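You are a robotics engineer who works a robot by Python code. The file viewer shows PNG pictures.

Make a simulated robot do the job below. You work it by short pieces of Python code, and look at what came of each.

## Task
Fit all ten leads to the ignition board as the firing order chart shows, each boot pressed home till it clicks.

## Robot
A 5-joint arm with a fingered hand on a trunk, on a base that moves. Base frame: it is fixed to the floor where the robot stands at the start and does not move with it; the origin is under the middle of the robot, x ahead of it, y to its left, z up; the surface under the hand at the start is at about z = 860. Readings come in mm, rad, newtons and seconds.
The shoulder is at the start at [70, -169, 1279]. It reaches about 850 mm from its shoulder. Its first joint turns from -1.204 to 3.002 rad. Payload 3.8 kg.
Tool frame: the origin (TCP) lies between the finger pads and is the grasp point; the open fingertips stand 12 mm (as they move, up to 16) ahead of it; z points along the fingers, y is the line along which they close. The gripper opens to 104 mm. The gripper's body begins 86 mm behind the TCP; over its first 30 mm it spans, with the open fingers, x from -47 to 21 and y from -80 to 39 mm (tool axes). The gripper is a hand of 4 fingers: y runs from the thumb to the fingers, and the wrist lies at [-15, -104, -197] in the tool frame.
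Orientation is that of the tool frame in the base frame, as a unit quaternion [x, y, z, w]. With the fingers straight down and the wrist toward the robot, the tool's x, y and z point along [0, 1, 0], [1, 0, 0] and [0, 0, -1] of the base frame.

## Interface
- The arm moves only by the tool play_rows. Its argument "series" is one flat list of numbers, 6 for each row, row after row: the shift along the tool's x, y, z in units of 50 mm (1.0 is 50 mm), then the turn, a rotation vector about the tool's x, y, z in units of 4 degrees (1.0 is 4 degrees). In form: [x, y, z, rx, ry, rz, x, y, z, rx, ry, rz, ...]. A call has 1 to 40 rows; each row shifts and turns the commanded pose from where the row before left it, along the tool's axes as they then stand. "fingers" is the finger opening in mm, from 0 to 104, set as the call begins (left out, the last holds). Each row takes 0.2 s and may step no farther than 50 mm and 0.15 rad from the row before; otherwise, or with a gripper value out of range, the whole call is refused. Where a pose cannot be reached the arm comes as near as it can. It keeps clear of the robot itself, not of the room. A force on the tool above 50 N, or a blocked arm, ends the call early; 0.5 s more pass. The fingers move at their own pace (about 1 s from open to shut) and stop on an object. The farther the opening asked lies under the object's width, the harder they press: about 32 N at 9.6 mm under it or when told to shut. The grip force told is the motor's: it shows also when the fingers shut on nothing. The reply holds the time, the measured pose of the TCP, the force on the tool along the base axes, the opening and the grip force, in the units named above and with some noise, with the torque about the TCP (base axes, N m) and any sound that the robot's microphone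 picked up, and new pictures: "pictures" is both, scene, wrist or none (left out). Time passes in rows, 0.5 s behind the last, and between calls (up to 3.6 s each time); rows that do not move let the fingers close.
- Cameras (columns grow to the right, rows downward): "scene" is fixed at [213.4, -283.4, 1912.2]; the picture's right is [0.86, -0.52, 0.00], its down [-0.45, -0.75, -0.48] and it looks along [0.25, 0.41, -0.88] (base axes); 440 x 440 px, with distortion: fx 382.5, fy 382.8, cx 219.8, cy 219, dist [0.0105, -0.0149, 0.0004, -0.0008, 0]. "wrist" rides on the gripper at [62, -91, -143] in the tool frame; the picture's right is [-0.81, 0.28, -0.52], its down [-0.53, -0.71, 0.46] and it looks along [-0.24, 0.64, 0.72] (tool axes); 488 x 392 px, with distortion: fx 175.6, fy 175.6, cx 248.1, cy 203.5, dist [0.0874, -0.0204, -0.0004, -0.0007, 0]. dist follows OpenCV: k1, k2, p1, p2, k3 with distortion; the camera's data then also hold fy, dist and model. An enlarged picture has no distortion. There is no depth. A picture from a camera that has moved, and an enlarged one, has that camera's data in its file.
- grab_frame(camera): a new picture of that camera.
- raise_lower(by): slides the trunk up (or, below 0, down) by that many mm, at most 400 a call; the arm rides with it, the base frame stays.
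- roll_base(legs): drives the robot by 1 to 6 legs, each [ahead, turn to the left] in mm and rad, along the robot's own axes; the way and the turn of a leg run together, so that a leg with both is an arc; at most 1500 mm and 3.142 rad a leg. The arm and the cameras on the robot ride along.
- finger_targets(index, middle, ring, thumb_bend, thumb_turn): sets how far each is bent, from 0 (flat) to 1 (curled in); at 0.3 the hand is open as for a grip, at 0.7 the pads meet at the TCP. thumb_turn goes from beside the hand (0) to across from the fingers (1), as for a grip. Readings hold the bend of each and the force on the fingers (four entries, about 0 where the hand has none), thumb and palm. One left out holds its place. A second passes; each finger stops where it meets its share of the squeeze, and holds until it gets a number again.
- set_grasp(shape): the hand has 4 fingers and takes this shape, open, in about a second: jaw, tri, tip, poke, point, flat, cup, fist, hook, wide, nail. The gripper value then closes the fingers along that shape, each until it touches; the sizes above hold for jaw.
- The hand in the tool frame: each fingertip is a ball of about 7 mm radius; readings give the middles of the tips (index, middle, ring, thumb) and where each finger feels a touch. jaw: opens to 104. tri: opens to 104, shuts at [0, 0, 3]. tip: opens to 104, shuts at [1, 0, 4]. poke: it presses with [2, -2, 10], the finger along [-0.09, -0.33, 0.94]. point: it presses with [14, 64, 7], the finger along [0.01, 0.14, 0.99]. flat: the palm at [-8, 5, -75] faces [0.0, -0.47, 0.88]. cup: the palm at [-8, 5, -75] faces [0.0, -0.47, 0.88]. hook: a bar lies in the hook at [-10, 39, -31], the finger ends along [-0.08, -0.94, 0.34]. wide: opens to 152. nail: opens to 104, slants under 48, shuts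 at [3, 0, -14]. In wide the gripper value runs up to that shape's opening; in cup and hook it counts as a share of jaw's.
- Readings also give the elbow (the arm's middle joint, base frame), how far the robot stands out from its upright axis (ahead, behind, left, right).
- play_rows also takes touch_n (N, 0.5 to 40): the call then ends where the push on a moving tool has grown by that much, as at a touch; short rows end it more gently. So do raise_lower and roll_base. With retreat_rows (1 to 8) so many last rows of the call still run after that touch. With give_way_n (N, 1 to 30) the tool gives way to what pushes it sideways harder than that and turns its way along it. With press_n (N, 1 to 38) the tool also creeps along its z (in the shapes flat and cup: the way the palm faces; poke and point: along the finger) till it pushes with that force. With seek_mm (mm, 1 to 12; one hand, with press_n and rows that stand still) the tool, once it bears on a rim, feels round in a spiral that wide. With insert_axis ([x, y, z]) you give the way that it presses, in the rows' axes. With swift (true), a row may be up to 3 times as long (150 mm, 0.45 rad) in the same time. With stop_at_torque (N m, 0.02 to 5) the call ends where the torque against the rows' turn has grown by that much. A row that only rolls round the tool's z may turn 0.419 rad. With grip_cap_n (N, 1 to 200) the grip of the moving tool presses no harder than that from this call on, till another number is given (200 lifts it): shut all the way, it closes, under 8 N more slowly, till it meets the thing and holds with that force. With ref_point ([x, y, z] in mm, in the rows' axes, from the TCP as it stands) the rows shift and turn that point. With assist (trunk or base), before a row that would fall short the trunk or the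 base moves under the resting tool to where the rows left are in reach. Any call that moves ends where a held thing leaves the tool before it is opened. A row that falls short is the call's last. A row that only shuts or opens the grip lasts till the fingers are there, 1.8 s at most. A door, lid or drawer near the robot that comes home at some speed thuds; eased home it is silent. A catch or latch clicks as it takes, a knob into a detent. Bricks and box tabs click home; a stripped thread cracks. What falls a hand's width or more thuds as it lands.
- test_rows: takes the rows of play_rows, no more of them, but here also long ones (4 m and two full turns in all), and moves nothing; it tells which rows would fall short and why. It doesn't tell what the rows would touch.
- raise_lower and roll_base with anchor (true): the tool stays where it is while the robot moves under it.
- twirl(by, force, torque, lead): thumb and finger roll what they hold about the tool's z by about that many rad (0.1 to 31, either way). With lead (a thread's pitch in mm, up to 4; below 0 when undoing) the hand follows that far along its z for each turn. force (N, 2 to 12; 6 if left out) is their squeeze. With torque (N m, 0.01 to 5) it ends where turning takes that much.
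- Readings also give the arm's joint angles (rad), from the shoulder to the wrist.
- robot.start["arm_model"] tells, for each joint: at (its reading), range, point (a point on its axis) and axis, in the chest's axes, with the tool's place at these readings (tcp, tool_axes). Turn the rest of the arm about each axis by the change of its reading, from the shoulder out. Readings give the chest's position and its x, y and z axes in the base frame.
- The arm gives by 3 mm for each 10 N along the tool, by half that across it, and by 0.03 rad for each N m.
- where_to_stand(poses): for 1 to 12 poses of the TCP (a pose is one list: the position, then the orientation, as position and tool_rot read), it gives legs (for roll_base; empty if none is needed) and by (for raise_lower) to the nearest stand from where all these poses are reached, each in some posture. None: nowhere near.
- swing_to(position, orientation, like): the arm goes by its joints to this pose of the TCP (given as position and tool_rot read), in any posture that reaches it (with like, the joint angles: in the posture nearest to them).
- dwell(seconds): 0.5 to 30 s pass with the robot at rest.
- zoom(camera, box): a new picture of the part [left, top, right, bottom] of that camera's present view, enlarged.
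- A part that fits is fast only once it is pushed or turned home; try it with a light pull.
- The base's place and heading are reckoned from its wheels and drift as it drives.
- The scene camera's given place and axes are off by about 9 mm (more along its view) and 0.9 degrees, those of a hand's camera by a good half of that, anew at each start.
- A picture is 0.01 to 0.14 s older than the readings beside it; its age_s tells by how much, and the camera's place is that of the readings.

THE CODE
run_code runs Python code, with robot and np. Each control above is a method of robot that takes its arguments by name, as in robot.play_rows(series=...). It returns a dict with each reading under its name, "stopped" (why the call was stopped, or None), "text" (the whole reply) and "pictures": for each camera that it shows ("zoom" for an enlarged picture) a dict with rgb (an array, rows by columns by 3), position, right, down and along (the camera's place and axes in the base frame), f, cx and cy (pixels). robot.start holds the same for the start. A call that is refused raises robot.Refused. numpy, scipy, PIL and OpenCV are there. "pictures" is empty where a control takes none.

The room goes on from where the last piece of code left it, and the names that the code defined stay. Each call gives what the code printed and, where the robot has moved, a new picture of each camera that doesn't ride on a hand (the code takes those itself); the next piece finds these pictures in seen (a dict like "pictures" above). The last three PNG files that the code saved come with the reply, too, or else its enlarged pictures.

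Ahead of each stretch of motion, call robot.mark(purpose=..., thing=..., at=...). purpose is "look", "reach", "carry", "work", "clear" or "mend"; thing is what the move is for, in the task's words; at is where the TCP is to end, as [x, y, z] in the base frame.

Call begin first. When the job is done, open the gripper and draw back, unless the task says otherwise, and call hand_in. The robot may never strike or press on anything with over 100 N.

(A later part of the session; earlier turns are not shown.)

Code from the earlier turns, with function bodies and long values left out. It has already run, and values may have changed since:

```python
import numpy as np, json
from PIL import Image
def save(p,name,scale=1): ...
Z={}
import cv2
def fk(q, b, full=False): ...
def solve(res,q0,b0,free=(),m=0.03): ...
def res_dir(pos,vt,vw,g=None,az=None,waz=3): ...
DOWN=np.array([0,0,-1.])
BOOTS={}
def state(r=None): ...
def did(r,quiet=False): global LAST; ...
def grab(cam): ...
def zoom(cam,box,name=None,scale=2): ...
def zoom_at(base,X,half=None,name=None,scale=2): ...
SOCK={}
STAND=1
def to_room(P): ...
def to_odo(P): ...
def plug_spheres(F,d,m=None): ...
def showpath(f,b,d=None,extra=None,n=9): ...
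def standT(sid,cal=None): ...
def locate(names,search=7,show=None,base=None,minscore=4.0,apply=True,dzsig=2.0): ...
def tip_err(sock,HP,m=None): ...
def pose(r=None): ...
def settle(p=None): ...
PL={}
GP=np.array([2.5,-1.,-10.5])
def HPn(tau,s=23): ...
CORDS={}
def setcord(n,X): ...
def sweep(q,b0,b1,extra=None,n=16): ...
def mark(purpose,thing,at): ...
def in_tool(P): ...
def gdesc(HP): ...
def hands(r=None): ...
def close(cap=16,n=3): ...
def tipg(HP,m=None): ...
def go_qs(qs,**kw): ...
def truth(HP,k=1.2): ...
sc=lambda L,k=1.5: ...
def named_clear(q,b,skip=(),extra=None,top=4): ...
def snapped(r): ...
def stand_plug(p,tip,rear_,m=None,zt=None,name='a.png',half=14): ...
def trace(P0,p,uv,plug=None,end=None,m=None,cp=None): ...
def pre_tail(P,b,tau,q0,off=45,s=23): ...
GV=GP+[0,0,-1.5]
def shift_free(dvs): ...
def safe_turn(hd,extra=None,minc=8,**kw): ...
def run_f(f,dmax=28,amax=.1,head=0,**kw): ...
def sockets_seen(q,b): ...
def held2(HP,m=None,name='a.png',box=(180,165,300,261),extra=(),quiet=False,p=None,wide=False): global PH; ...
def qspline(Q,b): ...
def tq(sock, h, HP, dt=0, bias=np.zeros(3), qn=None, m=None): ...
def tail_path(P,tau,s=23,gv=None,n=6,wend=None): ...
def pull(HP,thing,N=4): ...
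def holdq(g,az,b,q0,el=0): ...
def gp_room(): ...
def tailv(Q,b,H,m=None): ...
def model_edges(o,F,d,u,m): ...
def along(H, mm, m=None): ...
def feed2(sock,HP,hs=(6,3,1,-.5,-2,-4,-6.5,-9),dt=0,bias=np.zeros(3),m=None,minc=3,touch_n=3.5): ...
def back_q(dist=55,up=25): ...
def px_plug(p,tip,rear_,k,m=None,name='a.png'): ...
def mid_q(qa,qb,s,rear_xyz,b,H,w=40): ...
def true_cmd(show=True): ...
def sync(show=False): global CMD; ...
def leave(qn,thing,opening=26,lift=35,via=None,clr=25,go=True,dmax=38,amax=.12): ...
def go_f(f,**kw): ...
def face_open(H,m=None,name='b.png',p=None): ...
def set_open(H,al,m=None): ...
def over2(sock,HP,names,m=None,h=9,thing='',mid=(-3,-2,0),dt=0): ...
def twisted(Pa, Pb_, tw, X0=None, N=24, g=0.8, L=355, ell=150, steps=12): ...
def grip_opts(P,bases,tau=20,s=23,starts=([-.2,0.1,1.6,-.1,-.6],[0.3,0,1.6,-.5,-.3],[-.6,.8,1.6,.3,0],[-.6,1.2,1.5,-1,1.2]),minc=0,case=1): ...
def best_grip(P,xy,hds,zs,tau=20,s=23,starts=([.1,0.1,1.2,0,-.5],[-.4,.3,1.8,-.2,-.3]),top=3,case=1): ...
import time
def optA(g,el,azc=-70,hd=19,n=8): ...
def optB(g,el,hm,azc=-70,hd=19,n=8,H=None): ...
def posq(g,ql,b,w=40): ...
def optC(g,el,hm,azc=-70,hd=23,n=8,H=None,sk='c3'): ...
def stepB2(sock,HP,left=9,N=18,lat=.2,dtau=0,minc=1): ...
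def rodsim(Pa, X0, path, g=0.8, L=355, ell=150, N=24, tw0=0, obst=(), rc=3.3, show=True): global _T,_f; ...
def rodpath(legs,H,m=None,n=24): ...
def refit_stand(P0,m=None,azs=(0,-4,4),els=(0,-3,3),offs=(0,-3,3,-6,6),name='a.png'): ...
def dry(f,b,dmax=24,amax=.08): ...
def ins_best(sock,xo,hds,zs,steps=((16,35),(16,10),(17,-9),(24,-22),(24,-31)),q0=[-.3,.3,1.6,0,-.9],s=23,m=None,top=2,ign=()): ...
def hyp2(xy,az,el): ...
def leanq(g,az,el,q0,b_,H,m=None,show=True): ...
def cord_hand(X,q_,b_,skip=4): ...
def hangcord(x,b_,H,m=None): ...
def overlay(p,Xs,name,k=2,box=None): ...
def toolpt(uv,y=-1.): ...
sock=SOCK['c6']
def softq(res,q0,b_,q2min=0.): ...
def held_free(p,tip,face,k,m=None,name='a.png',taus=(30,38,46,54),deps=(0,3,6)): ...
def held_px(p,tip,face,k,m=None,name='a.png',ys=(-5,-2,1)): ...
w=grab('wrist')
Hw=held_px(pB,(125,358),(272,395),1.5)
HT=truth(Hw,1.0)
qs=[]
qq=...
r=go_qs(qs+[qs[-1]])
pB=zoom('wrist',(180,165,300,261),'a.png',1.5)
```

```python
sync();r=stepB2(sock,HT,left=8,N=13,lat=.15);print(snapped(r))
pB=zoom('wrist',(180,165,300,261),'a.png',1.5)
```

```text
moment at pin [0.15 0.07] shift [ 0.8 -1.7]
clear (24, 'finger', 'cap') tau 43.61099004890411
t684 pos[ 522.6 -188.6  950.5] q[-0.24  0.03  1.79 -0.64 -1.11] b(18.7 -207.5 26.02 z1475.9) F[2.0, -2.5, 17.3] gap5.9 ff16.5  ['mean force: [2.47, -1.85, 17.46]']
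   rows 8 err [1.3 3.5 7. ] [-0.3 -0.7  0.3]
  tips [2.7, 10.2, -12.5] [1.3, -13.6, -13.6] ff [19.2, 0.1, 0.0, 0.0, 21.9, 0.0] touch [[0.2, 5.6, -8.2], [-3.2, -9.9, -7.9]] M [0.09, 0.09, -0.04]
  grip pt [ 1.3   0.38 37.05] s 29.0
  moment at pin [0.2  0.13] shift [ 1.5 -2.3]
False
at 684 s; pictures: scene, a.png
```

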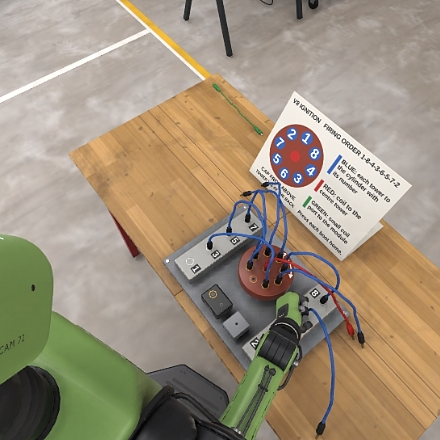

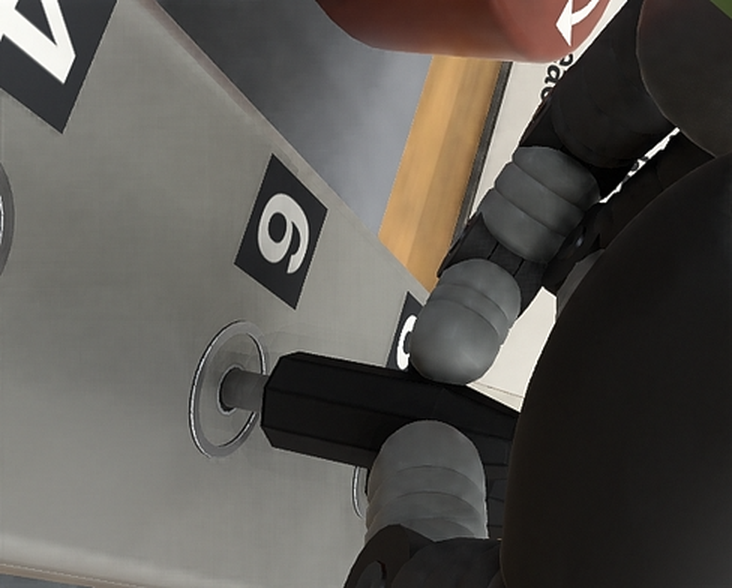

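```python
sync();r=stepB2(sock,HT,left=9,N=18,lat=.1);print(snapped(r))
pB=zoom('wrist',(180,165,300,261),'a.png',1.5)
```

```text
moment at pin [0.2  0.13] shift [ 1.5 -2.3]
clear (21, 'finger', 'bankR') tau 43.14717705395679
t685 pos[ 524.3 -191.6  939. ] q[-0.23  0.03  1.76 -0.61 -1.1 ] b(18.8 -204.8 26.03 z1477.2) F[0.3, 1.7, 13.7] gap6.4 ff16.4  ['mean force: [0.24, 2.45, 13.46]', 'heard: snap']
   rows 7 err [1.1 2.7 5. ] [-0.3 -0.3  0.4]
  tips [2.7, 10.2, -12.5] [1.0, -13.9, -13.3] ff [20.6, 0.0, 0.0, 0.1, 19.4, 0.0] touch [[1.3, 5.5, -8.3], [-1.3, -9.7, -7.6]] M [0.06, 0.1, -0.03]
  grip pt [ 2.68 -1.77 24.52] s 29.0
  moment at pin [-0.02  0.04] shift [0.4 0.2]
True
at 685 s; pictures: scene, a.png
```

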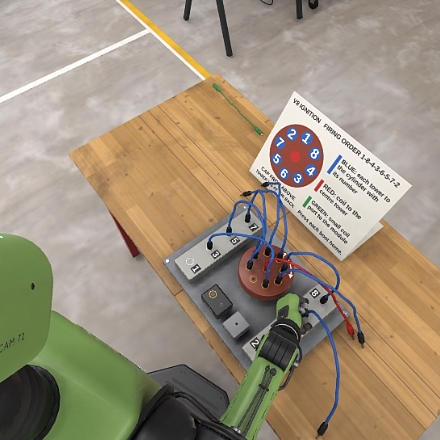

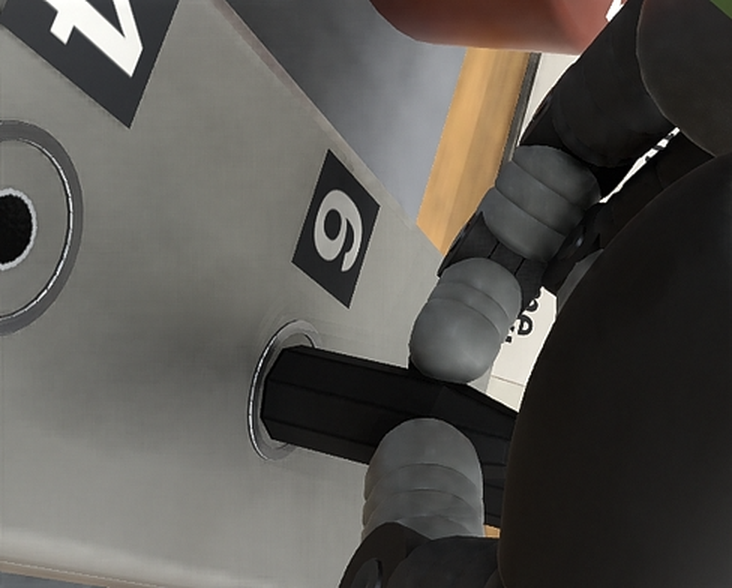

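```python
sync();r=pull(HT,'the boot in cylinder 6');hands();zoom('wrist',(180,165,300,261),'a.png',1.5)
p=grab('scene');zoom_at(p,np.array([480,-330,930.]),70,'b.png',2);
```

```text
t686 pos[ 524.1 -191.3  939.3] q[-0.23  0.03  1.76 -0.63 -1.1 ] b(19.9 -204.6 26.03 z1477.2) F[-1.9, 1.5, 0.6] gap5.8 ff16.0  ['mean force: [-0.67, 1.93, 1.01]']
   rows 6 err [ 0.2 -0.1 -0.9] [0.2 0.2 0. ]
t687 pos[ 523.5 -190.   940.3] q[-0.23  0.03  1.77 -0.64 -1.11] b(21.1 -206.3 26.02 z1476.4) F[-1.8, -1.0, -5.1] gap5.1 ff16.0  ['mean force: [-0.91, -0.35, -4.47]']
   rows 4 err [-0.5 -0.5 -2.7] [0.1 0.3 0. ]
moved [-0.49  2.09  1.31]
  tips [2.9, 9.5, -13.0] [1.0, -13.9, -13.3] ff [15.1, 0.0, 0.0, 0.0, 17.5, 0.1] touch [[0.9, 4.9, -7.7], [-0.6, -9.9, -8.4]] M [-0.02, -0.08, -0.02]
at 687 s; pictures: scene, a.png, b.png
```

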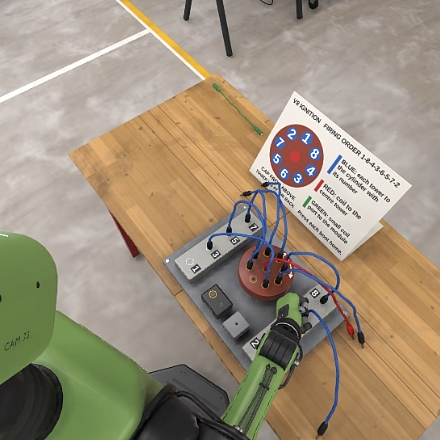

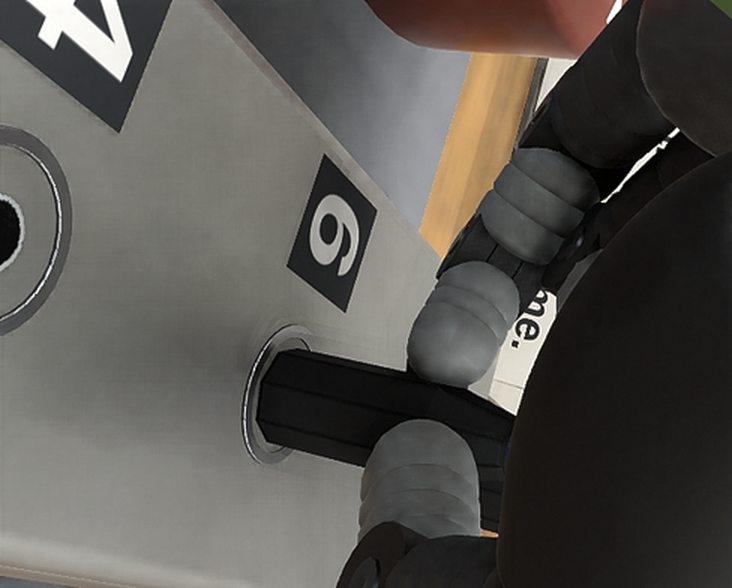

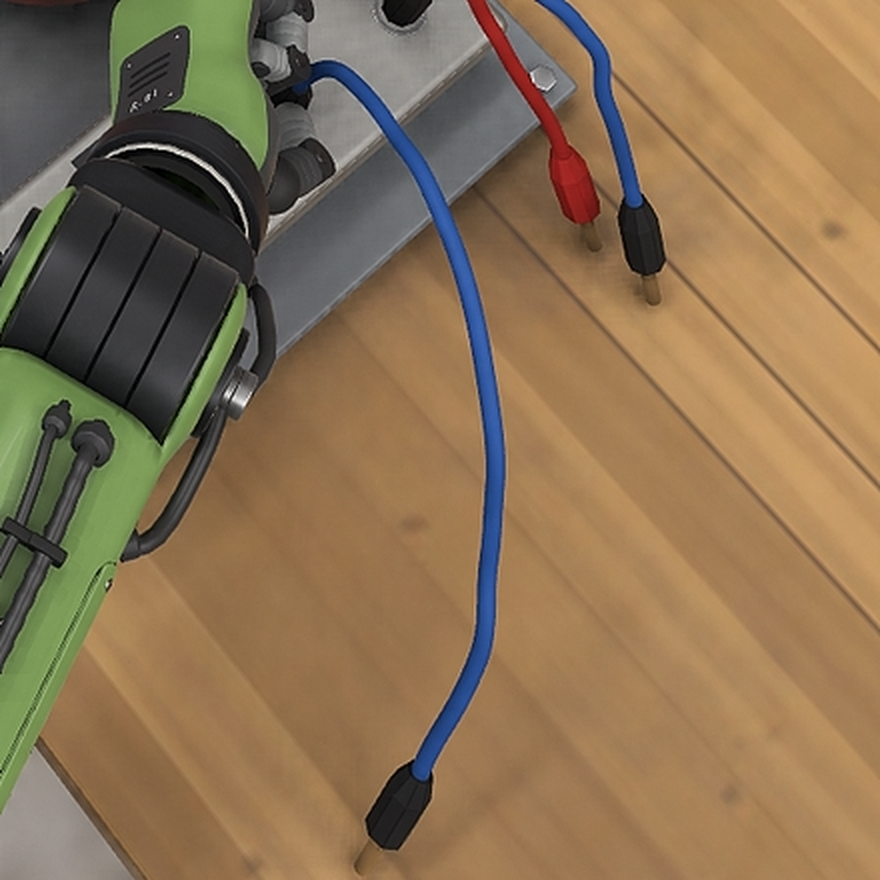

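```python
BOOTS['c6']=SOCK['c6'];pz_=Z['b.png']
Pt=stand_plug(pz_,sc((361,868),2),sc((422,770),2));PL['L6t']=Pt
uv=sc([(300,85),(320,69),(350,82),(400,140),(445,220),(480,340),(495,450),(488,560),(482,650),(455,710),(422,770)],2)
X,T=trace(SOCK['c6']+[0,0,40],pz_,uv,plug=Pt);print(X[::2].round());setcord('L6c',X)
bxy=state()[1][:2].copy()
o=best_grip(Pt,bxy,(26,32,38,42,44,46,48,50),(1400,1440,1476),tau=18,top=14,starts=([-1,.9,1.6,.25,-.8],))
ins_best(SOCK['t6'],bxy,(42,44,45,46,47,48),(1440,1476),top=12);
```

```text
face [ 408.61 -404.95  886.4 ] az -142.0 el -60.0 fit 88/104 0.09
top 1051 rms 0.9
[[ 525. -172.  962.]
 [ 524. -184. 1004.]
 [ 519. -213. 1037.]
 [ 507. -253. 1051.]
 [ 491. -294. 1046.]
 [ 474. -329. 1025.]
 [ 457. -357.  995.]
 [ 441. -378.  959.]
 [ 424. -393.  921.]
 [ 409. -405.  887.]]
     hd 48 z 1476 [-1.06  0.78  1.42  0.57 -0.62] z [ 19. -47.] sv70 (36, 'tip', 'table')
     hd 50 z 1476 [-1.07  0.77  1.38  0.63 -0.62] z [ 22. -47.] sv71 (36, 'tip', 'table')
     hd 38 z 1440 [-1.07  0.95  1.66  0.37 -0.58] z [ 15. -46.] sv71 (35, 'tip', 'table')
     hd 46 z 1476 [-1.05  0.79  1.47  0.5  -0.63] z [ 15. -46.] sv70 (35, 'tip', 'table')
     hd 44 z 1476 [-1.03  0.79  1.51  0.42 -0.64] z [ 12. -46.] sv69 (34, 'tip', 'table')
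     hd 42 z 1476 [-1.01  0.78  1.55  0.35 -0.65] z [  8. -45.] sv67 (33, 'tip', 'table')
     hd 38 z 1476 [-0.96  0.75  1.64  0.18 -0.69] z [ -0. -43.] sv62 (31, 'tip', 'table')
     hd 26 z 1400 [-0.98  0.97  1.99 -0.11 -0.6 ] z [ -5. -42.] sv34 (30, 'tip', 'table')
     hd 32 z 1440 [-0.98  0.85  1.82  0.04 -0.66] z [ -3. -43.] sv54 (30, 'tip', 'table')
     hd 32 z 1476 [-0.86  0.65  1.73 -0.05 -0.8 ] z [-13. -40.] sv57 (28, 'tip', 'table')
     hd 26 z 1440 [-0.84  0.66  1.92 -0.26 -0.84] z [-19. -37.] sv52 (27, 'tip', 'table')
     hd 26 z 1476 [-0.75  0.52  1.78 -0.23 -0.96] z [-22. -36.] sv60 (26, 'tip', 'table')
     hd 47 z 1440 [-0.44  0.07  1.9  -0.22 -1.24] zaz [10, 10, 10, 8, 8] (5, 'tip', 'boott3') sv75
     hd 47 z 1476 [-0.41  0.06  1.76 -0.1  -1.25] zaz [10, 10, 9, 8, 8] (5, 'tip', 'boott3') sv75
     hd 48 z 1440 [-0.45  0.1   1.91 -0.22 -1.21] zaz [12, 12, 11, 9, 9] (5, 'tip', 'boott3') sv75
     hd 48 z 1476 [-0.42  0.08  1.76 -0.1  -1.23] zaz [12, 11, 11, 9, 9] (5, 'tip', 'boott3') sv75
     hd 45 z 1440 [-0.42  0.01  1.89 -0.23 -1.3 ] zaz [7, 7, 7, 6, 6] (4, 'tip', 'boott5') sv76
     hd 45 z 1476 [-0.39  0.01  1.75 -0.11 -1.3 ] zaz [7, 7, 7, 6, 6] (4, 'tip', 'boott5') sv75
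     hd 46 z 1440 [-0.43  0.04  1.9  -0.23 -1.27] zaz [9, 8, 8, 7, 7] (4, 'tip', 'boott5') sv76
     hd 46 z 1476 [-0.4   0.03  1.75 -0.11 -1.28] zaz [8, 8, 8, 7, 7] (4, 'tip', 'boott5') sv75
     hd 44 z 1440 [-0.41 -0.02  1.89 -0.24 -1.33] zaz [5, 5, 5, 4, 4] (3, 'tip', 'boott5') sv76
     hd 44 z 1476 [-0.38 -0.02  1.74 -0.12 -1.33] zaz [5, 6, 6, 4, 4] (3, 'tip', 'boott5') sv75
     hd 42 z 1440 [-0.39 -0.08  1.87 -0.24 -1.38] zaz [2, 3, 3, 2, 2] (2, 'tip', 'boott5') sv76
     hd 42 z 1476 [-0.36 -0.06  1.73 -0.12 -1.37] zaz [3, 3, 3, 2, 2] (2, 'tip', 'boott5') sv75
at 687 s; pictures: a.png
```

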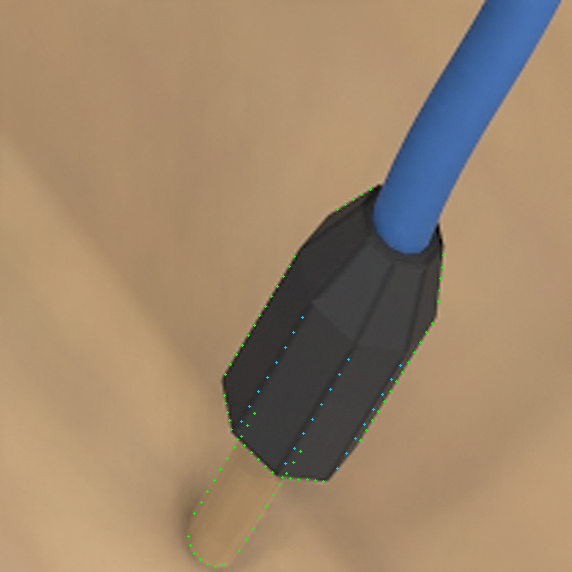

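```python
sync();q,b=state();qg,qp=pre_tail(Pt,b,18,[-.75,.52,1.78,-.23,-.96],off=38);t,R=fk(q,b)
q1=posq(gp_room()-standT(STAND)[0]@R[:,2]*32,q,b,w=120);q2=posq([425,-255,1000],q1+(qp-q1)*.45,b);q3=posq([385,-340,965],q1+(qp-q1)*.85,b)
f=qspline([q,q1,q2,q3,qp],b);showpath(f,b,None,None,12);print(go_qs([f(s) for s in np.linspace(.05,1,20)],dry=True))
```

```text
grasp [-0.75  0.52  1.78 -0.23 -0.94] 0.0 [(8, 'curl', 'cordL6c'), (26, 'tip', 'table'), (86, 'finger', 'plate')] pre [-0.85  0.55  1.91 -0.24 -0.93] 0.0 [(33, 'tip', 'cordL6c'), (50, 'tip', 'table')]
0.00 [ 512. -187.  949.]  [-0.23  0.03  1.77 -0.64 -1.11] (0.6, 'curl', 'cordL6c')
0.09 [ 495. -177.  968.]  [-0.28 -0.01  1.86 -0.63 -1.1 ] (16.0, 'tip', 'bootc6')
0.18 [ 479. -184.  983.]  [-0.35 -0.01  1.94 -0.61 -1.1 ] (32.1, 'tip', 'bootc6')
0.27 [ 462. -203.  993.]  [-0.44  0.02  2.01 -0.56 -1.08] (40.6, 'tip', 'cordL6c')
0.36 [ 444. -228.  999.]  [-0.53  0.08  2.07 -0.51 -1.06] (51.1, 'curl', 'cordL6c')
0.45 [ 426. -254. 1001.]  [-0.62  0.16  2.1  -0.45 -1.04] (63.6, 'curl', 'cordL6c')
0.55 [ 408. -278.  999.]  [-0.71  0.24  2.12 -0.39 -1.02] (62.2, 'tip', 'cordL6c')
0.64 [ 392. -302.  993.]  [-0.78  0.33  2.12 -0.34 -1.  ] (60.4, 'tip', 'cordL6c')
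0.73 [ 379. -326.  982.]  [-0.83  0.41  2.09 -0.3  -0.98] (58.6, 'tip', 'cordL6c')
0.82 [ 372. -350.  967.]  [-0.86  0.48  2.05 -0.27 -0.96] (52.9, 'tip', 'cordL6c')
0.91 [ 371. -374.  950.]  [-0.87  0.52  1.98 -0.25 -0.95] (41.9, 'tip', 'cordL6c')
1.00 [ 373. -399.  931.]  [-0.85  0.55  1.91 -0.24 -0.93] (32.5, 'tip', 'cordL6c')
20 would fall short: row 4, 12 (row 4: the arm would meet the robot's body; short by 10.0 mm and 0.017 rad; another posture of the arm reaches the last pose; with assist the robot looks for a place from which the rows are in reach)
False
at 687 s; pictures: scene
```

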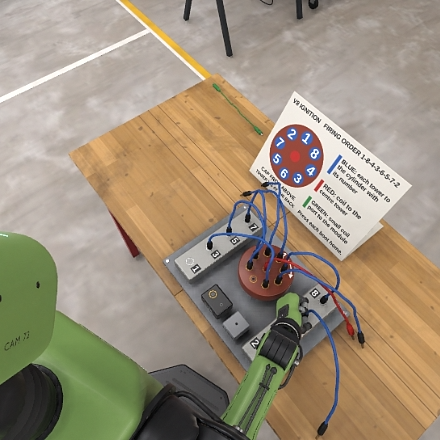

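```python
q1=posq(gp_room()-standT(STAND)[0]@R[:,2]*32,q+[-.05,.1,.08,0,.12],b,w=120);q2=posq([430,-255,1000],np.array([-.66,.42,2.05,-.35,-.85]),b,w=90);q3=posq([388,-342,965],np.array([-.88,.6,2.03,-.2,-.87]),b,w=90)
f=qspline([q,q1,q2,q3,qp],b);showpath(f,b,None,None,12);print(go_qs([f(s) for s in np.linspace(.05,1,20)],dry=True))
```

```text
0.00 [ 512. -187.  949.]  [-0.23  0.03  1.77 -0.64 -1.11] (0.6, 'curl', 'cordL6c')
0.09 [ 497. -181.  968.]  [-0.28  0.01  1.86 -0.64 -0.99] (15.7, 'curl', 'cordL6c')
0.18 [ 483. -188.  983.]  [-0.35  0.02  1.94 -0.61 -0.91] (25.5, 'curl', 'cordL6c')
0.27 [ 468. -207.  993.]  [-0.43  0.06  2.01 -0.55 -0.86] (29.9, 'curl', 'cordL6c')
0.36 [ 452. -230. 1000.]  [-0.52  0.13  2.05 -0.47 -0.84] (37.6, 'curl', 'cordL6c')
0.45 [ 435. -255. 1003.]  [-0.61  0.21  2.08 -0.39 -0.83] (49.6, 'curl', 'cordL6c')
0.55 [ 417. -280. 1002.]  [-0.7   0.3   2.1  -0.31 -0.83] (55.9, 'tip', 'cordL6c')
0.64 [ 399. -304.  997.]  [-0.79  0.4   2.09 -0.25 -0.83] (53.9, 'tip', 'cordL6c')
0.73 [ 384. -328.  987.]  [-0.85  0.48  2.07 -0.21 -0.84] (53.9, 'tip', 'cordL6c')
0.82 [ 375. -353.  972.]  [-0.88  0.54  2.03 -0.19 -0.86] (49.8, 'tip', 'cordL6c')
0.91 [ 372. -376.  953.]  [-0.88  0.56  1.98 -0.21 -0.89] (40.6, 'tip', 'cordL6c')
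1.00 [ 373. -399.  931.]  [-0.85  0.55  1.91 -0.24 -0.93] (32.5, 'tip', 'cordL6c')
20 every row is in reach
True
at 687 s; pictures: scene
```

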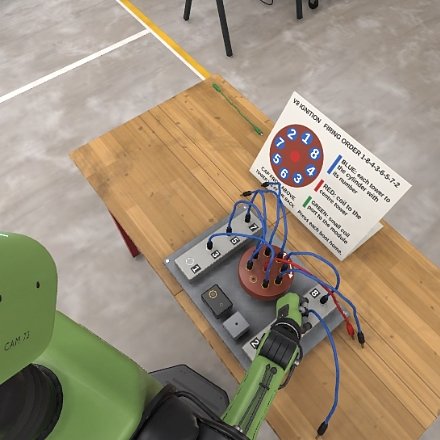

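```python
mark('reach','free end of the blue lead for tower 6',fk(qg,b)[0]);go_f(f,head=1,fingers=26,dmax=30,amax=.11)
Pw=refit_stand(Pt,azs=(0,),offs=(0,-3,3,-6,6));print(gdesc(in_tool(Pw)))
```

```text
t692 pos[ 386.3 -402.3  924.4] q[-0.85  0.55  1.91 -0.24 -0.93] b(20.8 -206.2 26.03 z1476.4) F[-0.3, 0.1, -0.2] gap26.0 ff0.1  
   rows 14 err [ 0.4 -0.6  0.3] [-0.  -0.2 -0.1]
face [ 409.2  -405.78  887.36] az -143.9 el -59.7 fit 92/94 0.07 fc 1.0
s 34.4 axis-GP [-10.4  -2.5  34.5] mid -1.2 tau 16.9 dy 0.008
at 692 s; pictures: scene, a.png
```

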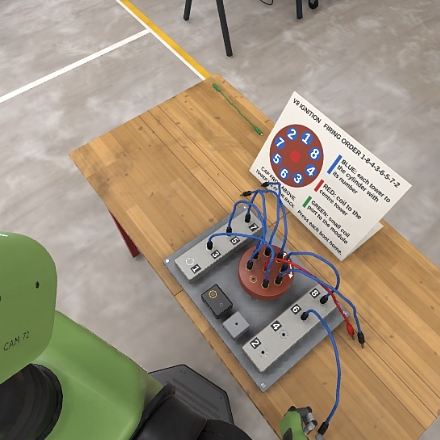

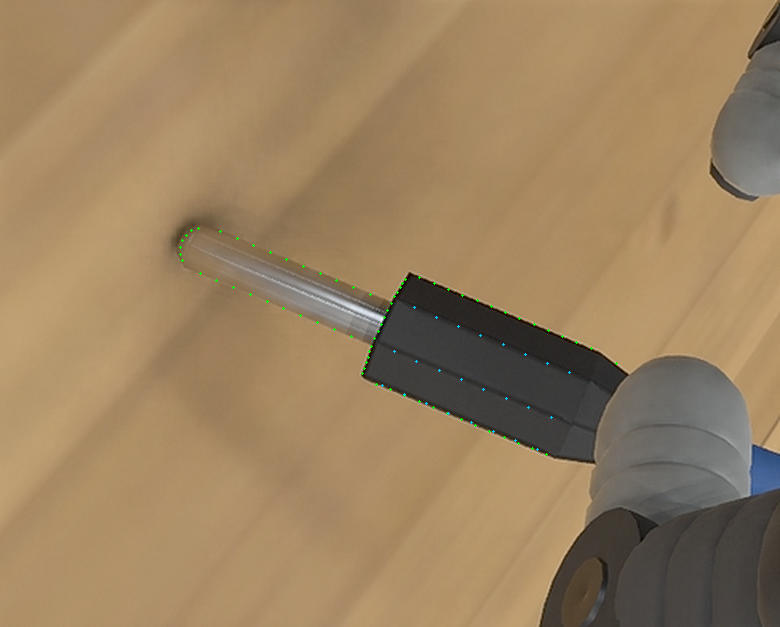

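```python
sync();qs=tail_path(Pw,18,23.5,gv=GV+[0,0,-.7]);r=go_qs(qs,touch_n=6);hands();settle()
P2=refit_stand(Pw,azs=(0,),offs=(0,-2,2));print(gdesc(in_tool(P2)))
```

```text
[-0.82  0.54  1.88 -0.24 -0.93] [-0.  -1.5 29.9] tau 17 dy 0.01 [(23, 'tip', 'cordL6c'), (44, 'tip', 'table')]
[-0.8   0.54  1.85 -0.24 -0.93] [-0.  -0.5 19.9] tau 17 dy 0.00 [(16, 'tip', 'cordL6c'), (38, 'tip', 'table')]
[-0.77  0.53  1.82 -0.25 -0.93] [-0.  -0.  11.1] tau 18 dy 0.00 [(11, 'tip', 'cordL6c'), (33, 'tip', 'table')]
[-0.75  0.53  1.8  -0.25 -0.93] [-0.  -0.   4.8] tau 18 dy 0.00 [(9, 'curl', 'cordL6c'), (29, 'tip', 'table')]
[-0.74  0.53  1.79 -0.25 -0.92] [-0.  -0.   1.2] tau 18 dy 0.00 [(5, 'curl', 'cordL6c'), (26, 'tip', 'table')]
[-0.74  0.52  1.78 -0.25 -0.92] [0. 0. 0.] tau 18 dy -0.00 [(4, 'curl', 'cordL6c'), (26, 'tip', 'table')]
res 0.0 [-19. -38.] [-24. -37.]
t694 pos[ 415.6 -414.6  900.5] q[-0.74  0.52  1.78 -0.26 -0.92] b(20.8 -206.2 26.03 z1476.4) F[-0.4, 0.2, 0.4] gap26.0 ff0.0  
   rows 6 err [-0.4  0.3  0.1] [0.  0.  0.1]
  tips [2.1, 20.2, -13.4] [2.1, -22.6, -15.1] ff [0.0, 0.1, 0.0, 0.1, 0.1, 0.1] touch None M [0.0, 0.02, 0.0]
face [ 409.59 -404.92  887.1 ] az -145.0 el -58.6 fit 71/89 0.10 fc 1.0
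s 23.0 axis-GP [-0.1  0.7  0.3] mid -1.2 tau 17.0 dy -0.008
at 694 s; pictures: scene, a.png
```

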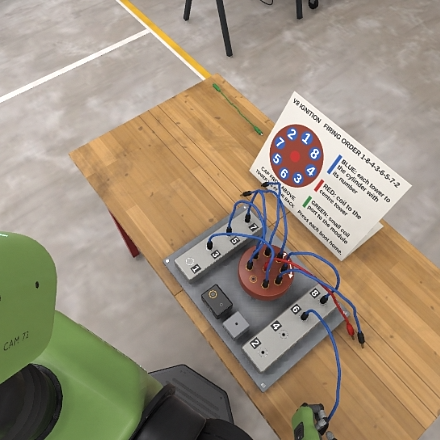

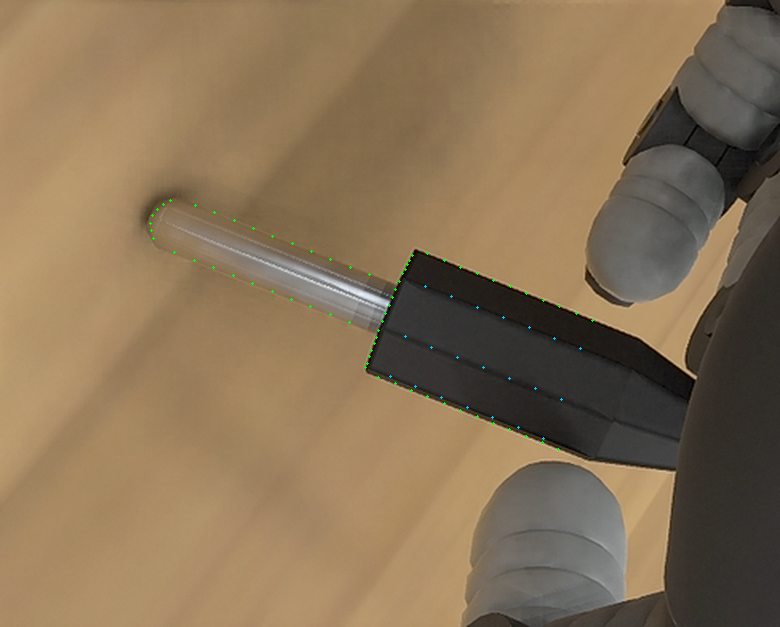

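```python
sync();t,R=pose();dv=R@np.array([0,1.0,2.3]);go_qs(shift_free([dv*.5,dv]));settle()
P2=refit_stand(P2,azs=(0,),offs=(0,-2,2));print(gdesc(in_tool(P2)))
```

```text
t695 pos[ 416.9 -415.9  898.2] q[-0.73  0.52  1.78 -0.26 -0.92] b(20.8 -206.2 26.03 z1476.4) F[-0.1, 0.6, 0.5] gap26.0 ff0.0  
   rows 2 err [-0.7 -0.9 -0.5] [-0.1 -0.1  0. ]
face [ 409.48 -405.16  887.57] az -144.6 el -59.3 fit 81/87 0.10 fc 1.0
s 22.2 axis-GP [ 1.1 -1.6 -3.3] mid -1.2 tau 17.8 dy -0.005
at 695 s; pictures: scene, a.png
```

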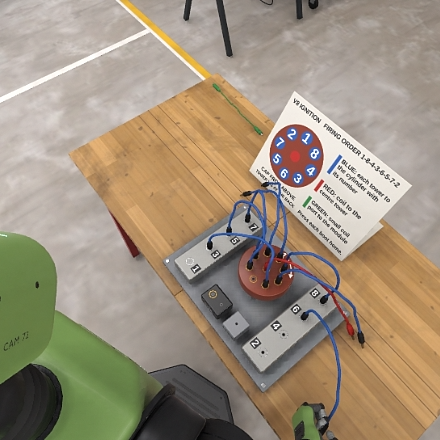

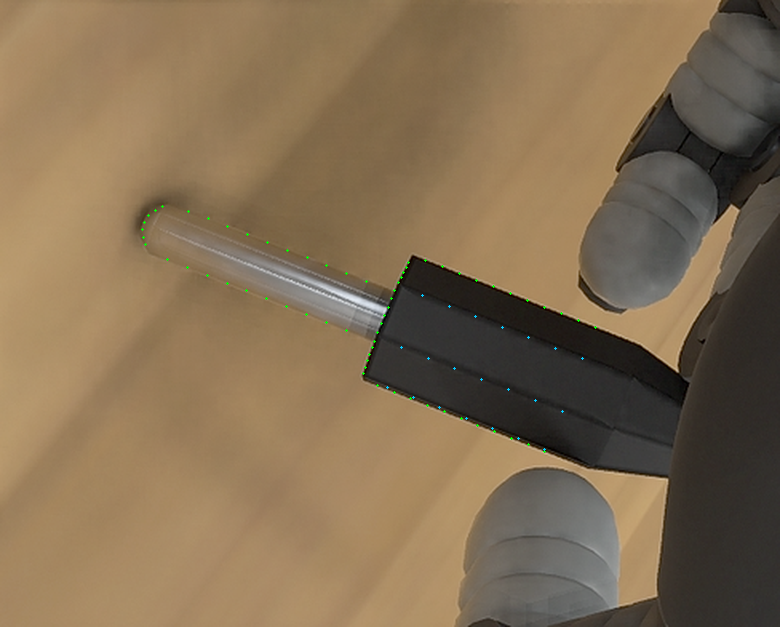

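```python
sync();close(16,5);HP=held2(in_tool(P2));X6=CORDS['L6c'];setcord('L6c',None);sock=SOCK['t6'];EX=plug_spheres(HP[0],HP[1])
q,b=state();b2=b.copy();b2[2]=np.radians(46.5);HT=truth(HP)
qh=solve(res_dir(to_odo(sock)+[0,0,34],HT[1],DOWN,g=tipg(HT)),[-.45,.06,1.9,-.1,-1.25],b2)[0];print(qh,named_clear(qh,b2,(),EX,3))
for g in([405,-70,1040],[420,-55,1040],[390,-100,1035]):
    qA=leanq(g,-60,85,[-.65,.4,2,0,-1],b2,HP);print(to_room(fk(qA,b)[0]+fk(qA,b)[1]@GP),sweep(qA,b,b2,EX))
```

```text
t697 pos[ 416.8 -416.   898.3] q[-0.73  0.52  1.78 -0.26 -0.92] b(20.7 -206.2 26.03 z1476.4) F[0.3, 0.7, -0.9] gap9.7 ff15.9  ['mean force: [-0.18, -0.18, 0.19]']
  tips [3.1, 11.5, -13.3] [3.2, -13.9, -16.4] ff [14.8, 0.0, 0.0, 0.0, 15.0, 0.0] touch [[3.8, 7.0, -14.0], [2.7, -9.7, -15.3]] M [0.04, 0.01, 0.01]
s 22.8 axis-GP [ 1.4  0.4 -4.2] mid -1.2 tau 18.5 dy -0.067 roll -16 tilt 32.9 fit 76/81 tip 7 0.07 fc 1.0 tip [53.94 -4.15  2.01]
[-0.46  0.08  1.93 -0.11 -1.25] [(12, 'tip', 'cordL3c'), (14, 'tip', 'cordL5c'), (24, 'plug', 'boott3')]
[405, -70, 1040] -60 85 [-0.68  0.01  2.04  0.02 -1.22] res 0 z [ 10. -20.] tail [ 491. -215.  780.] [(82, 'tip', 'cordL3c')]
[ 428.5  -210.81 1040.  ] ((61.3, 'plug', 'cap'), np.float64(1.0))
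[420, -55, 1040] -60 85 [-0.62  0.02  2.02 -0.02 -1.22] res 0 z [ 10. -20.] tail [ 506. -200.  780.] [(65, 'tip', 'cordL3c')]
[ 447.8  -202.01 1040.  ] ((48.7, 'plug', 'cap'), np.float64(1.0))
[390, -100, 1035] -60 85 [-0.77  0.08  2.04  0.12 -1.17] res 0 z [ 12. -20.] tail [ 476. -245.  775.] [(91, 'thenar', 'mod')]
[ 403.95 -233.67 1035.  ] ((60.3, 'plug', 'mod'), np.float64(0.8))
at 697 s; pictures: scene, a.png
```

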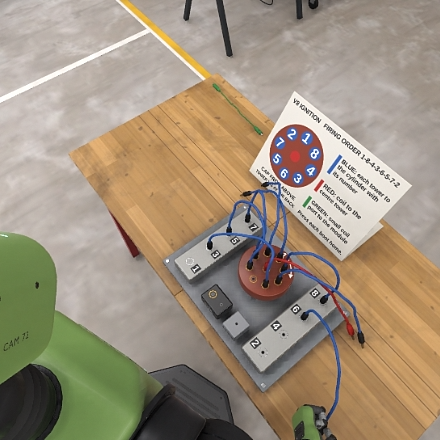

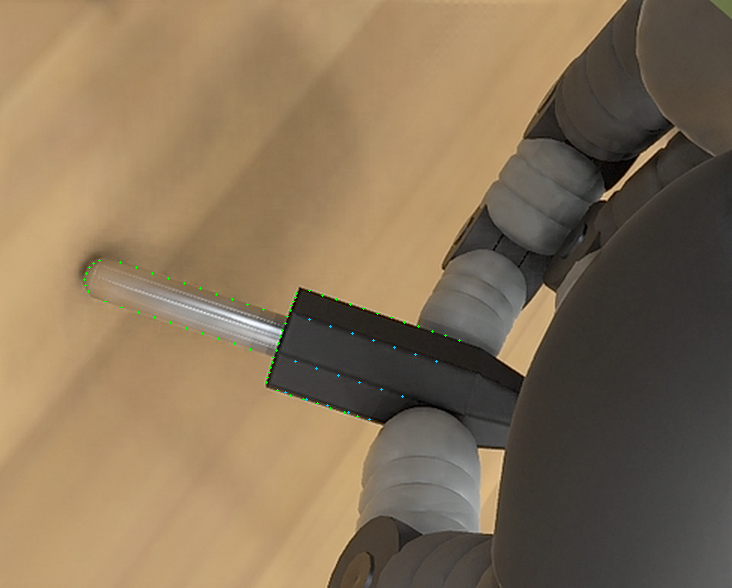

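```python
sync();q,b=state();g0=gp_room()
qA=posq([420,-70,1040],np.array([-.68,.28,2.0,.05,-1.0]),b2,w=100);qm=posq(g0+[0,20,50],q+(qA-q)*.3,b,w=80)
f=qspline([q,qm,qA],b);showpath(f,b,HP[1],EX,6);f2=qspline([qA,qh],b2);showpath(f2,b2,HP[1],EX,4);print(sweep(qA,b,b2,EX))
qe=solve(res_dir(to_odo(sock)+[0,0,-31],HPn(22)[1],DOWN,g=tipg(HPn(22))),qh,b2)[0]
qs=[f(s) for s in np.linspace(0,1,13)[1:]]+[f2(s) for s in np.linspace(0,1,7)[1:]]+[qh+(qe-qh)*s for s in(.25,.5,.75,1)];print(go_qs(qs,dry=True))
o=rodsim(SOCK['c6']+[0,0,40],X6,rodpath([('q',f,b),('b',qA,b,b2),('q',f2,b2)],HP,n=10),obst=('L3c','b7','red'))
```

```text
0.00 [ 405. -411.  906.] [-0.42 -0.34 -0.84] [-0.73  0.52  1.78 -0.26 -0.92] (0.3, 'plug', 'table')
0.20 [ 408. -392.  944.] [-0.3  -0.37 -0.88] [-0.8   0.59  1.88 -0.19 -0.96] (36.4, 'plug', 'table')
0.40 [ 407. -360.  972.] [-0.22 -0.31 -0.92] [-0.82  0.58  1.96 -0.12 -0.98] (62.6, 'plug', 'table')
0.60 [ 411. -322.  995.] [-0.17 -0.18 -0.97] [-0.8   0.49  2.   -0.06 -0.99] (73.8, 'finger', 'bankR')
0.80 [ 420. -281. 1016.] [-0.12  0.   -0.99] [-0.74  0.34  2.01  0.   -0.98] (61.3, 'plug', 'bankR')
1.00 [ 434. -238. 1042.] [-0.06  0.2  -0.98] [-0.67  0.17  2.02  0.06 -0.98] (67.9, 'plug', 'bankR')
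0.00 [ 419.  -91. 1042.] [-0.12  0.17 -0.98] [-0.67  0.17  2.02  0.06 -0.98] (53.9, 'plug', 'cap')
0.33 [ 435.  -76. 1038.] [-0.08  0.11 -0.99] [-0.6   0.14  1.99  0.   -1.07] (39.6, 'plug', 'boott3')
0.67 [ 450.  -59. 1036.] [-0.04  0.06 -1.  ] [-0.53  0.11  1.96 -0.06 -1.16] (26.0, 'plug', 'boott3')
1.00 [ 464.  -42. 1035.] [ 0.  0. -1.] [-0.46  0.08  1.93 -0.11 -1.25] (12.2, 'tip', 'cordL3c')
((53.9, 'plug', 'cap'), np.float64(1.0))
22 every row is in reach
True
  rear [ 425. -391.  919.] twist -1 top 1051 self 109 M 0.002 gap 2 mid [ 487. -292. 1045.]
  rear [ 424. -371.  958.] twist -15 top 1077 self 110 M 0.001 gap 3 mid [ 485. -269. 1077.]
  rear [ 421. -340.  988.] twist -30 top 1100 self 108 M 0.001 gap 3 mid [ 484. -242. 1100.]
  rear [ 423. -304. 1011.] twist -40 top 1119 self 106 M 0.001 gap 4 mid [ 491. -216. 1116.]
  rear [ 430. -265. 1033.] twist -48 top 1136 self 102 M 0.002 gap 4 mid [ 505. -192. 1127.]
  rear [ 442. -225. 1058.] twist -61 top 1152 self 99 M 0.006 gap 4 mid [ 528. -170. 1133.]
  rear [ 442. -195. 1058.] twist -87 top 1153 self 97 M 0.004 gap 4 mid [ 536. -157. 1132.]
  rear [ 440. -166. 1058.] twist -118 top 1152 self 96 M 0.003 gap 5 mid [ 542. -148. 1130.]
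  rear [ 436. -136. 1058.] twist -153 top 1152 self 96 M 0.002 gap 5 mid [ 543. -144. 1130.]
  rear [ 430. -107. 1058.] twist -186 top 1149 self 99 M 0.003 gap 4 mid [ 539. -136. 1129.]
  rear [ 422.  -79. 1058.] twist -215 top 1146 self 102 M 0.004 gap 4 mid [ 530. -129. 1127.]
  rear [ 431.  -69. 1056.] twist -223 top 1144 self 102 M 0.005 gap 4 mid [ 534. -124. 1126.]
  rear [ 440.  -59. 1054.] twist -233 top 1143 self 102 M 0.005 gap 4 mid [ 538. -119. 1124.]
  rear [ 448.  -48. 1052.] twist -243 top 1141 self 102 M 0.006 gap 4 mid [ 540. -115. 1122.]
  rear [ 456.  -37. 1051.] twist -253 top 1139 self 103 M 0.007 gap 4 mid [ 542. -111. 1121.]
  rear [ 463.  -25. 1051.] twist -263 top 1137 self 103 M 0.009 gap 4 mid [ 543. -107. 1119.]
  rear [ 463.  -25. 1051.] twist -263 top 1137 self 103 M 0.009 gap 4 mid [ 543. -107. 1119.]
at 697 s; pictures: scene
```

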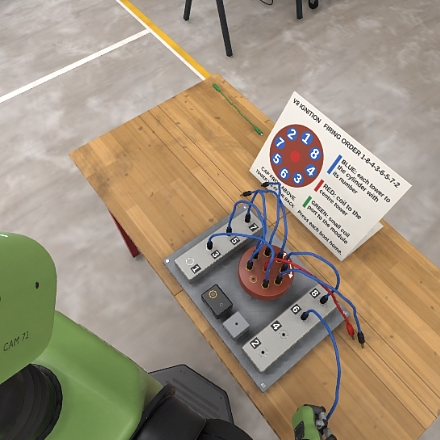

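```python
mark('carry','blue lead to tower 6',fk(qh,b2)[0]);run_f(f,dmax=26,amax=.08);hands();sync();safe_turn(46.5,EX);hands();sync()
w=grab('wrist');save(w,'c.png',2);print(sockets_seen(*state()));locate(['t6','coil','gc','c1'],search=9,base=w)
H2=held2(HP,wide=True);p=grab('scene');zoom_at(p,np.array([490,-90,1040.]),50,'b.png',2);
```

```text
t700 pos[ 449.3 -239.6 1038. ] q[-0.66  0.17  2.02  0.06 -0.98] b(20.7 -206.3 26.03 z1476.4) F[-0.1, -0.6, -0.1] gap9.8 ff16.1  
   rows 12 err [ 0.7 -0.6 -1.5] [-0.1 -0.1  0.2]
  tips [3.1, 11.5, -13.3] [3.2, -13.9, -16.4] ff [14.5, 0.1, 0.1, 0.0, 14.7, 0.0] touch [[2.8, 7.0, -14.0], [3.0, -9.3, -15.8]] M [0.0, -0.01, 0.0]
turn (53, 'plug', 'cap') (53.1, 'plug', 'cap')
t702 pos[ 432.4  -85.1 1039.7] q[-0.66  0.16  2.01  0.06 -0.98] b(21.4 -206.1 46.73 z1476.7) F[0.5, 0.6, -0.8] gap9.7 ff15.9  
  tips [3.1, 11.5, -13.3] [3.2, -13.9, -16.4] ff [14.6, 0.0, 0.0, 0.0, 14.6, 0.0] touch [[3.1, 7.3, -14.1], [3.4, -9.2, -15.1]] M [0.01, -0.03, -0.02]
['c4', 'coil', 'gc', 'gm']
locate: shift [ 0.4   1.71 -1.06] turn 0.11 {'t6': 0.08, 'coil': 0.08, 'gc': 0.02, 'c1': 0.03}
s 25.0 axis-GP [ 1.2  0.3 -3.9] mid -1.2 tau 16.8 dy -0.027 roll -16 tilt 15.1 fit 77/85 tip 7 0.10 fc 1.0 tip [56.35 -2.17  1.54]
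at 709 s; pictures: scene, c.png, a.png, b.png
```

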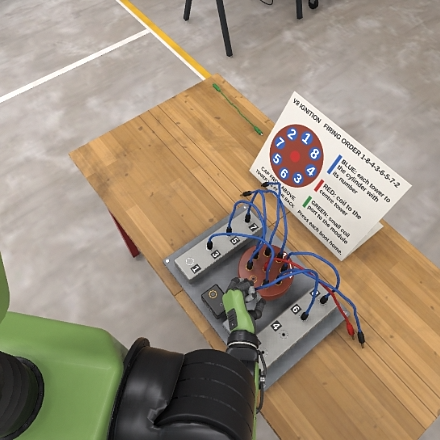

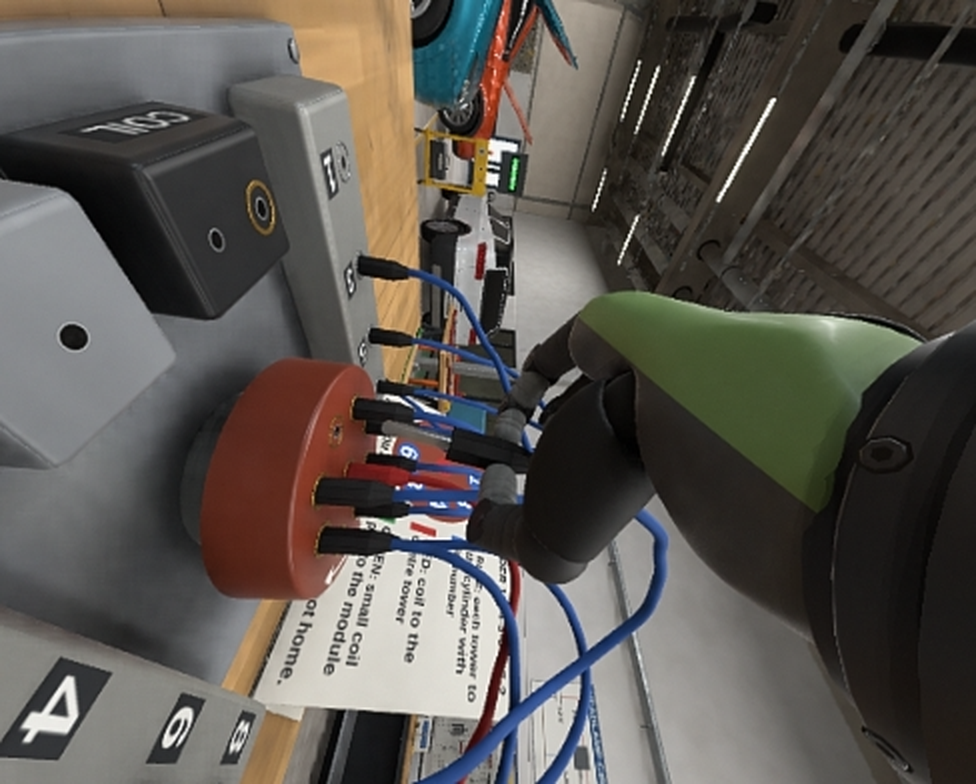

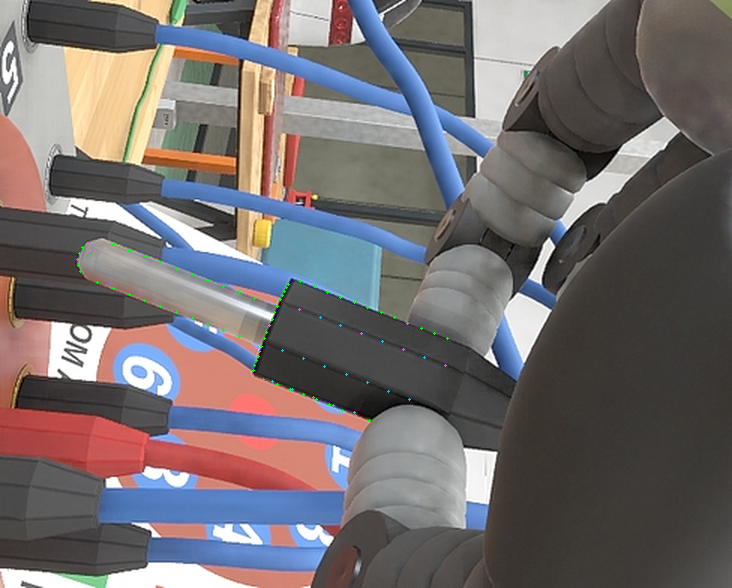

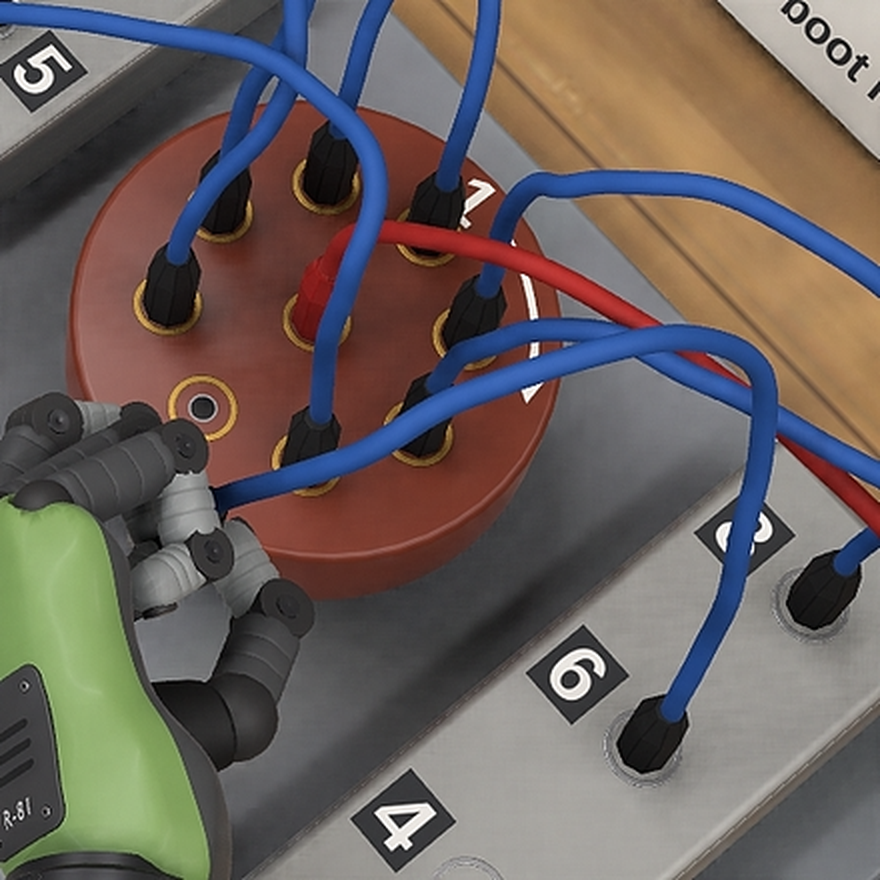

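```python
r=did(robot.dwell(seconds=.5));hands();print(r['bend'],r['fingertips'])
H2=held2(H2,wide=False)
```

```text
t713 pos[ 432.9  -85.8 1039. ] q[-0.66  0.16  2.01  0.06 -0.98] b(21.2 -206.6 46.73 z1476.7) F[0.2, -0.3, 0.1] gap9.1 ff15.9  ['mean force: [-0.44, -0.08, -0.32]']
  tips [3.1, 11.5, -13.3] [1.6, -13.4, -15.3] ff [16.6, 0.0, 0.0, 0.1, 16.7, 0.1] touch [[3.0, 6.2, -14.7], [2.2, -9.5, -15.6]] M [0.03, -0.03, -0.02]
[0.74, 1.0, 1.0, 0.5, 1.0] [[3.1, 11.5, -13.3], [-8.1, -2.9, -57.4], [-25.8, -4.3, -65.8], [1.6, -13.4, -15.3]]
s 23.2 axis-GP [ 1.2  0.4 -3.1] mid -1.0 tau 20.1 dy -0.081 roll -17 tilt 10.9 fit 77/80 tip 7 0.12 fc 1.0 tip [53.43 -4.9   4.61]
at 714 s; pictures: scene, a.png
```

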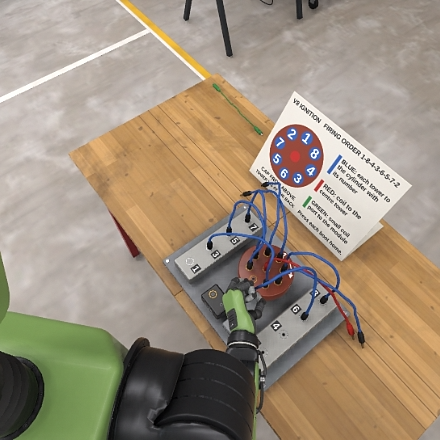

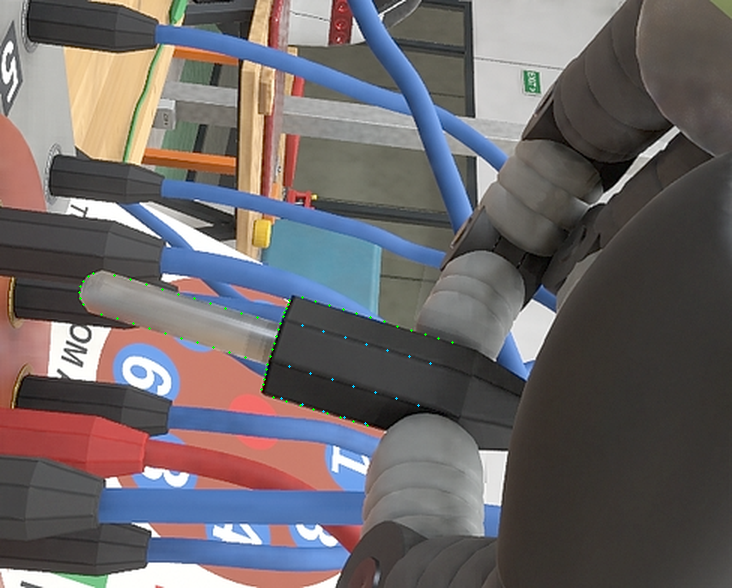

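```python
ims=[];t_=time.time()
for i in range(8):
    r=robot.zoom(camera='wrist',box=[185,185,285,265]);ims.append(r['pictures']['zoom']['rgb'].astype(np.uint8));print(round(time.time()-t_,2),r.get('time_s'),end='; ')
ims=[cv2.resize(i,(325,261),interpolation=cv2.INTER_AREA) for i in ims]+[np.zeros((261,325,3),np.uint8)]
Image.fromarray(np.vstack([np.hstack(ims[i:i+3]) for i in(0,3,6)])).save('a.png')
```

```text
4.58 None; 5.28 None; 5.96 None; 6.59 None; 7.21 None; 8.04 None; 8.65 None; 9.39 None;
at 719 s; pictures: a.png
```

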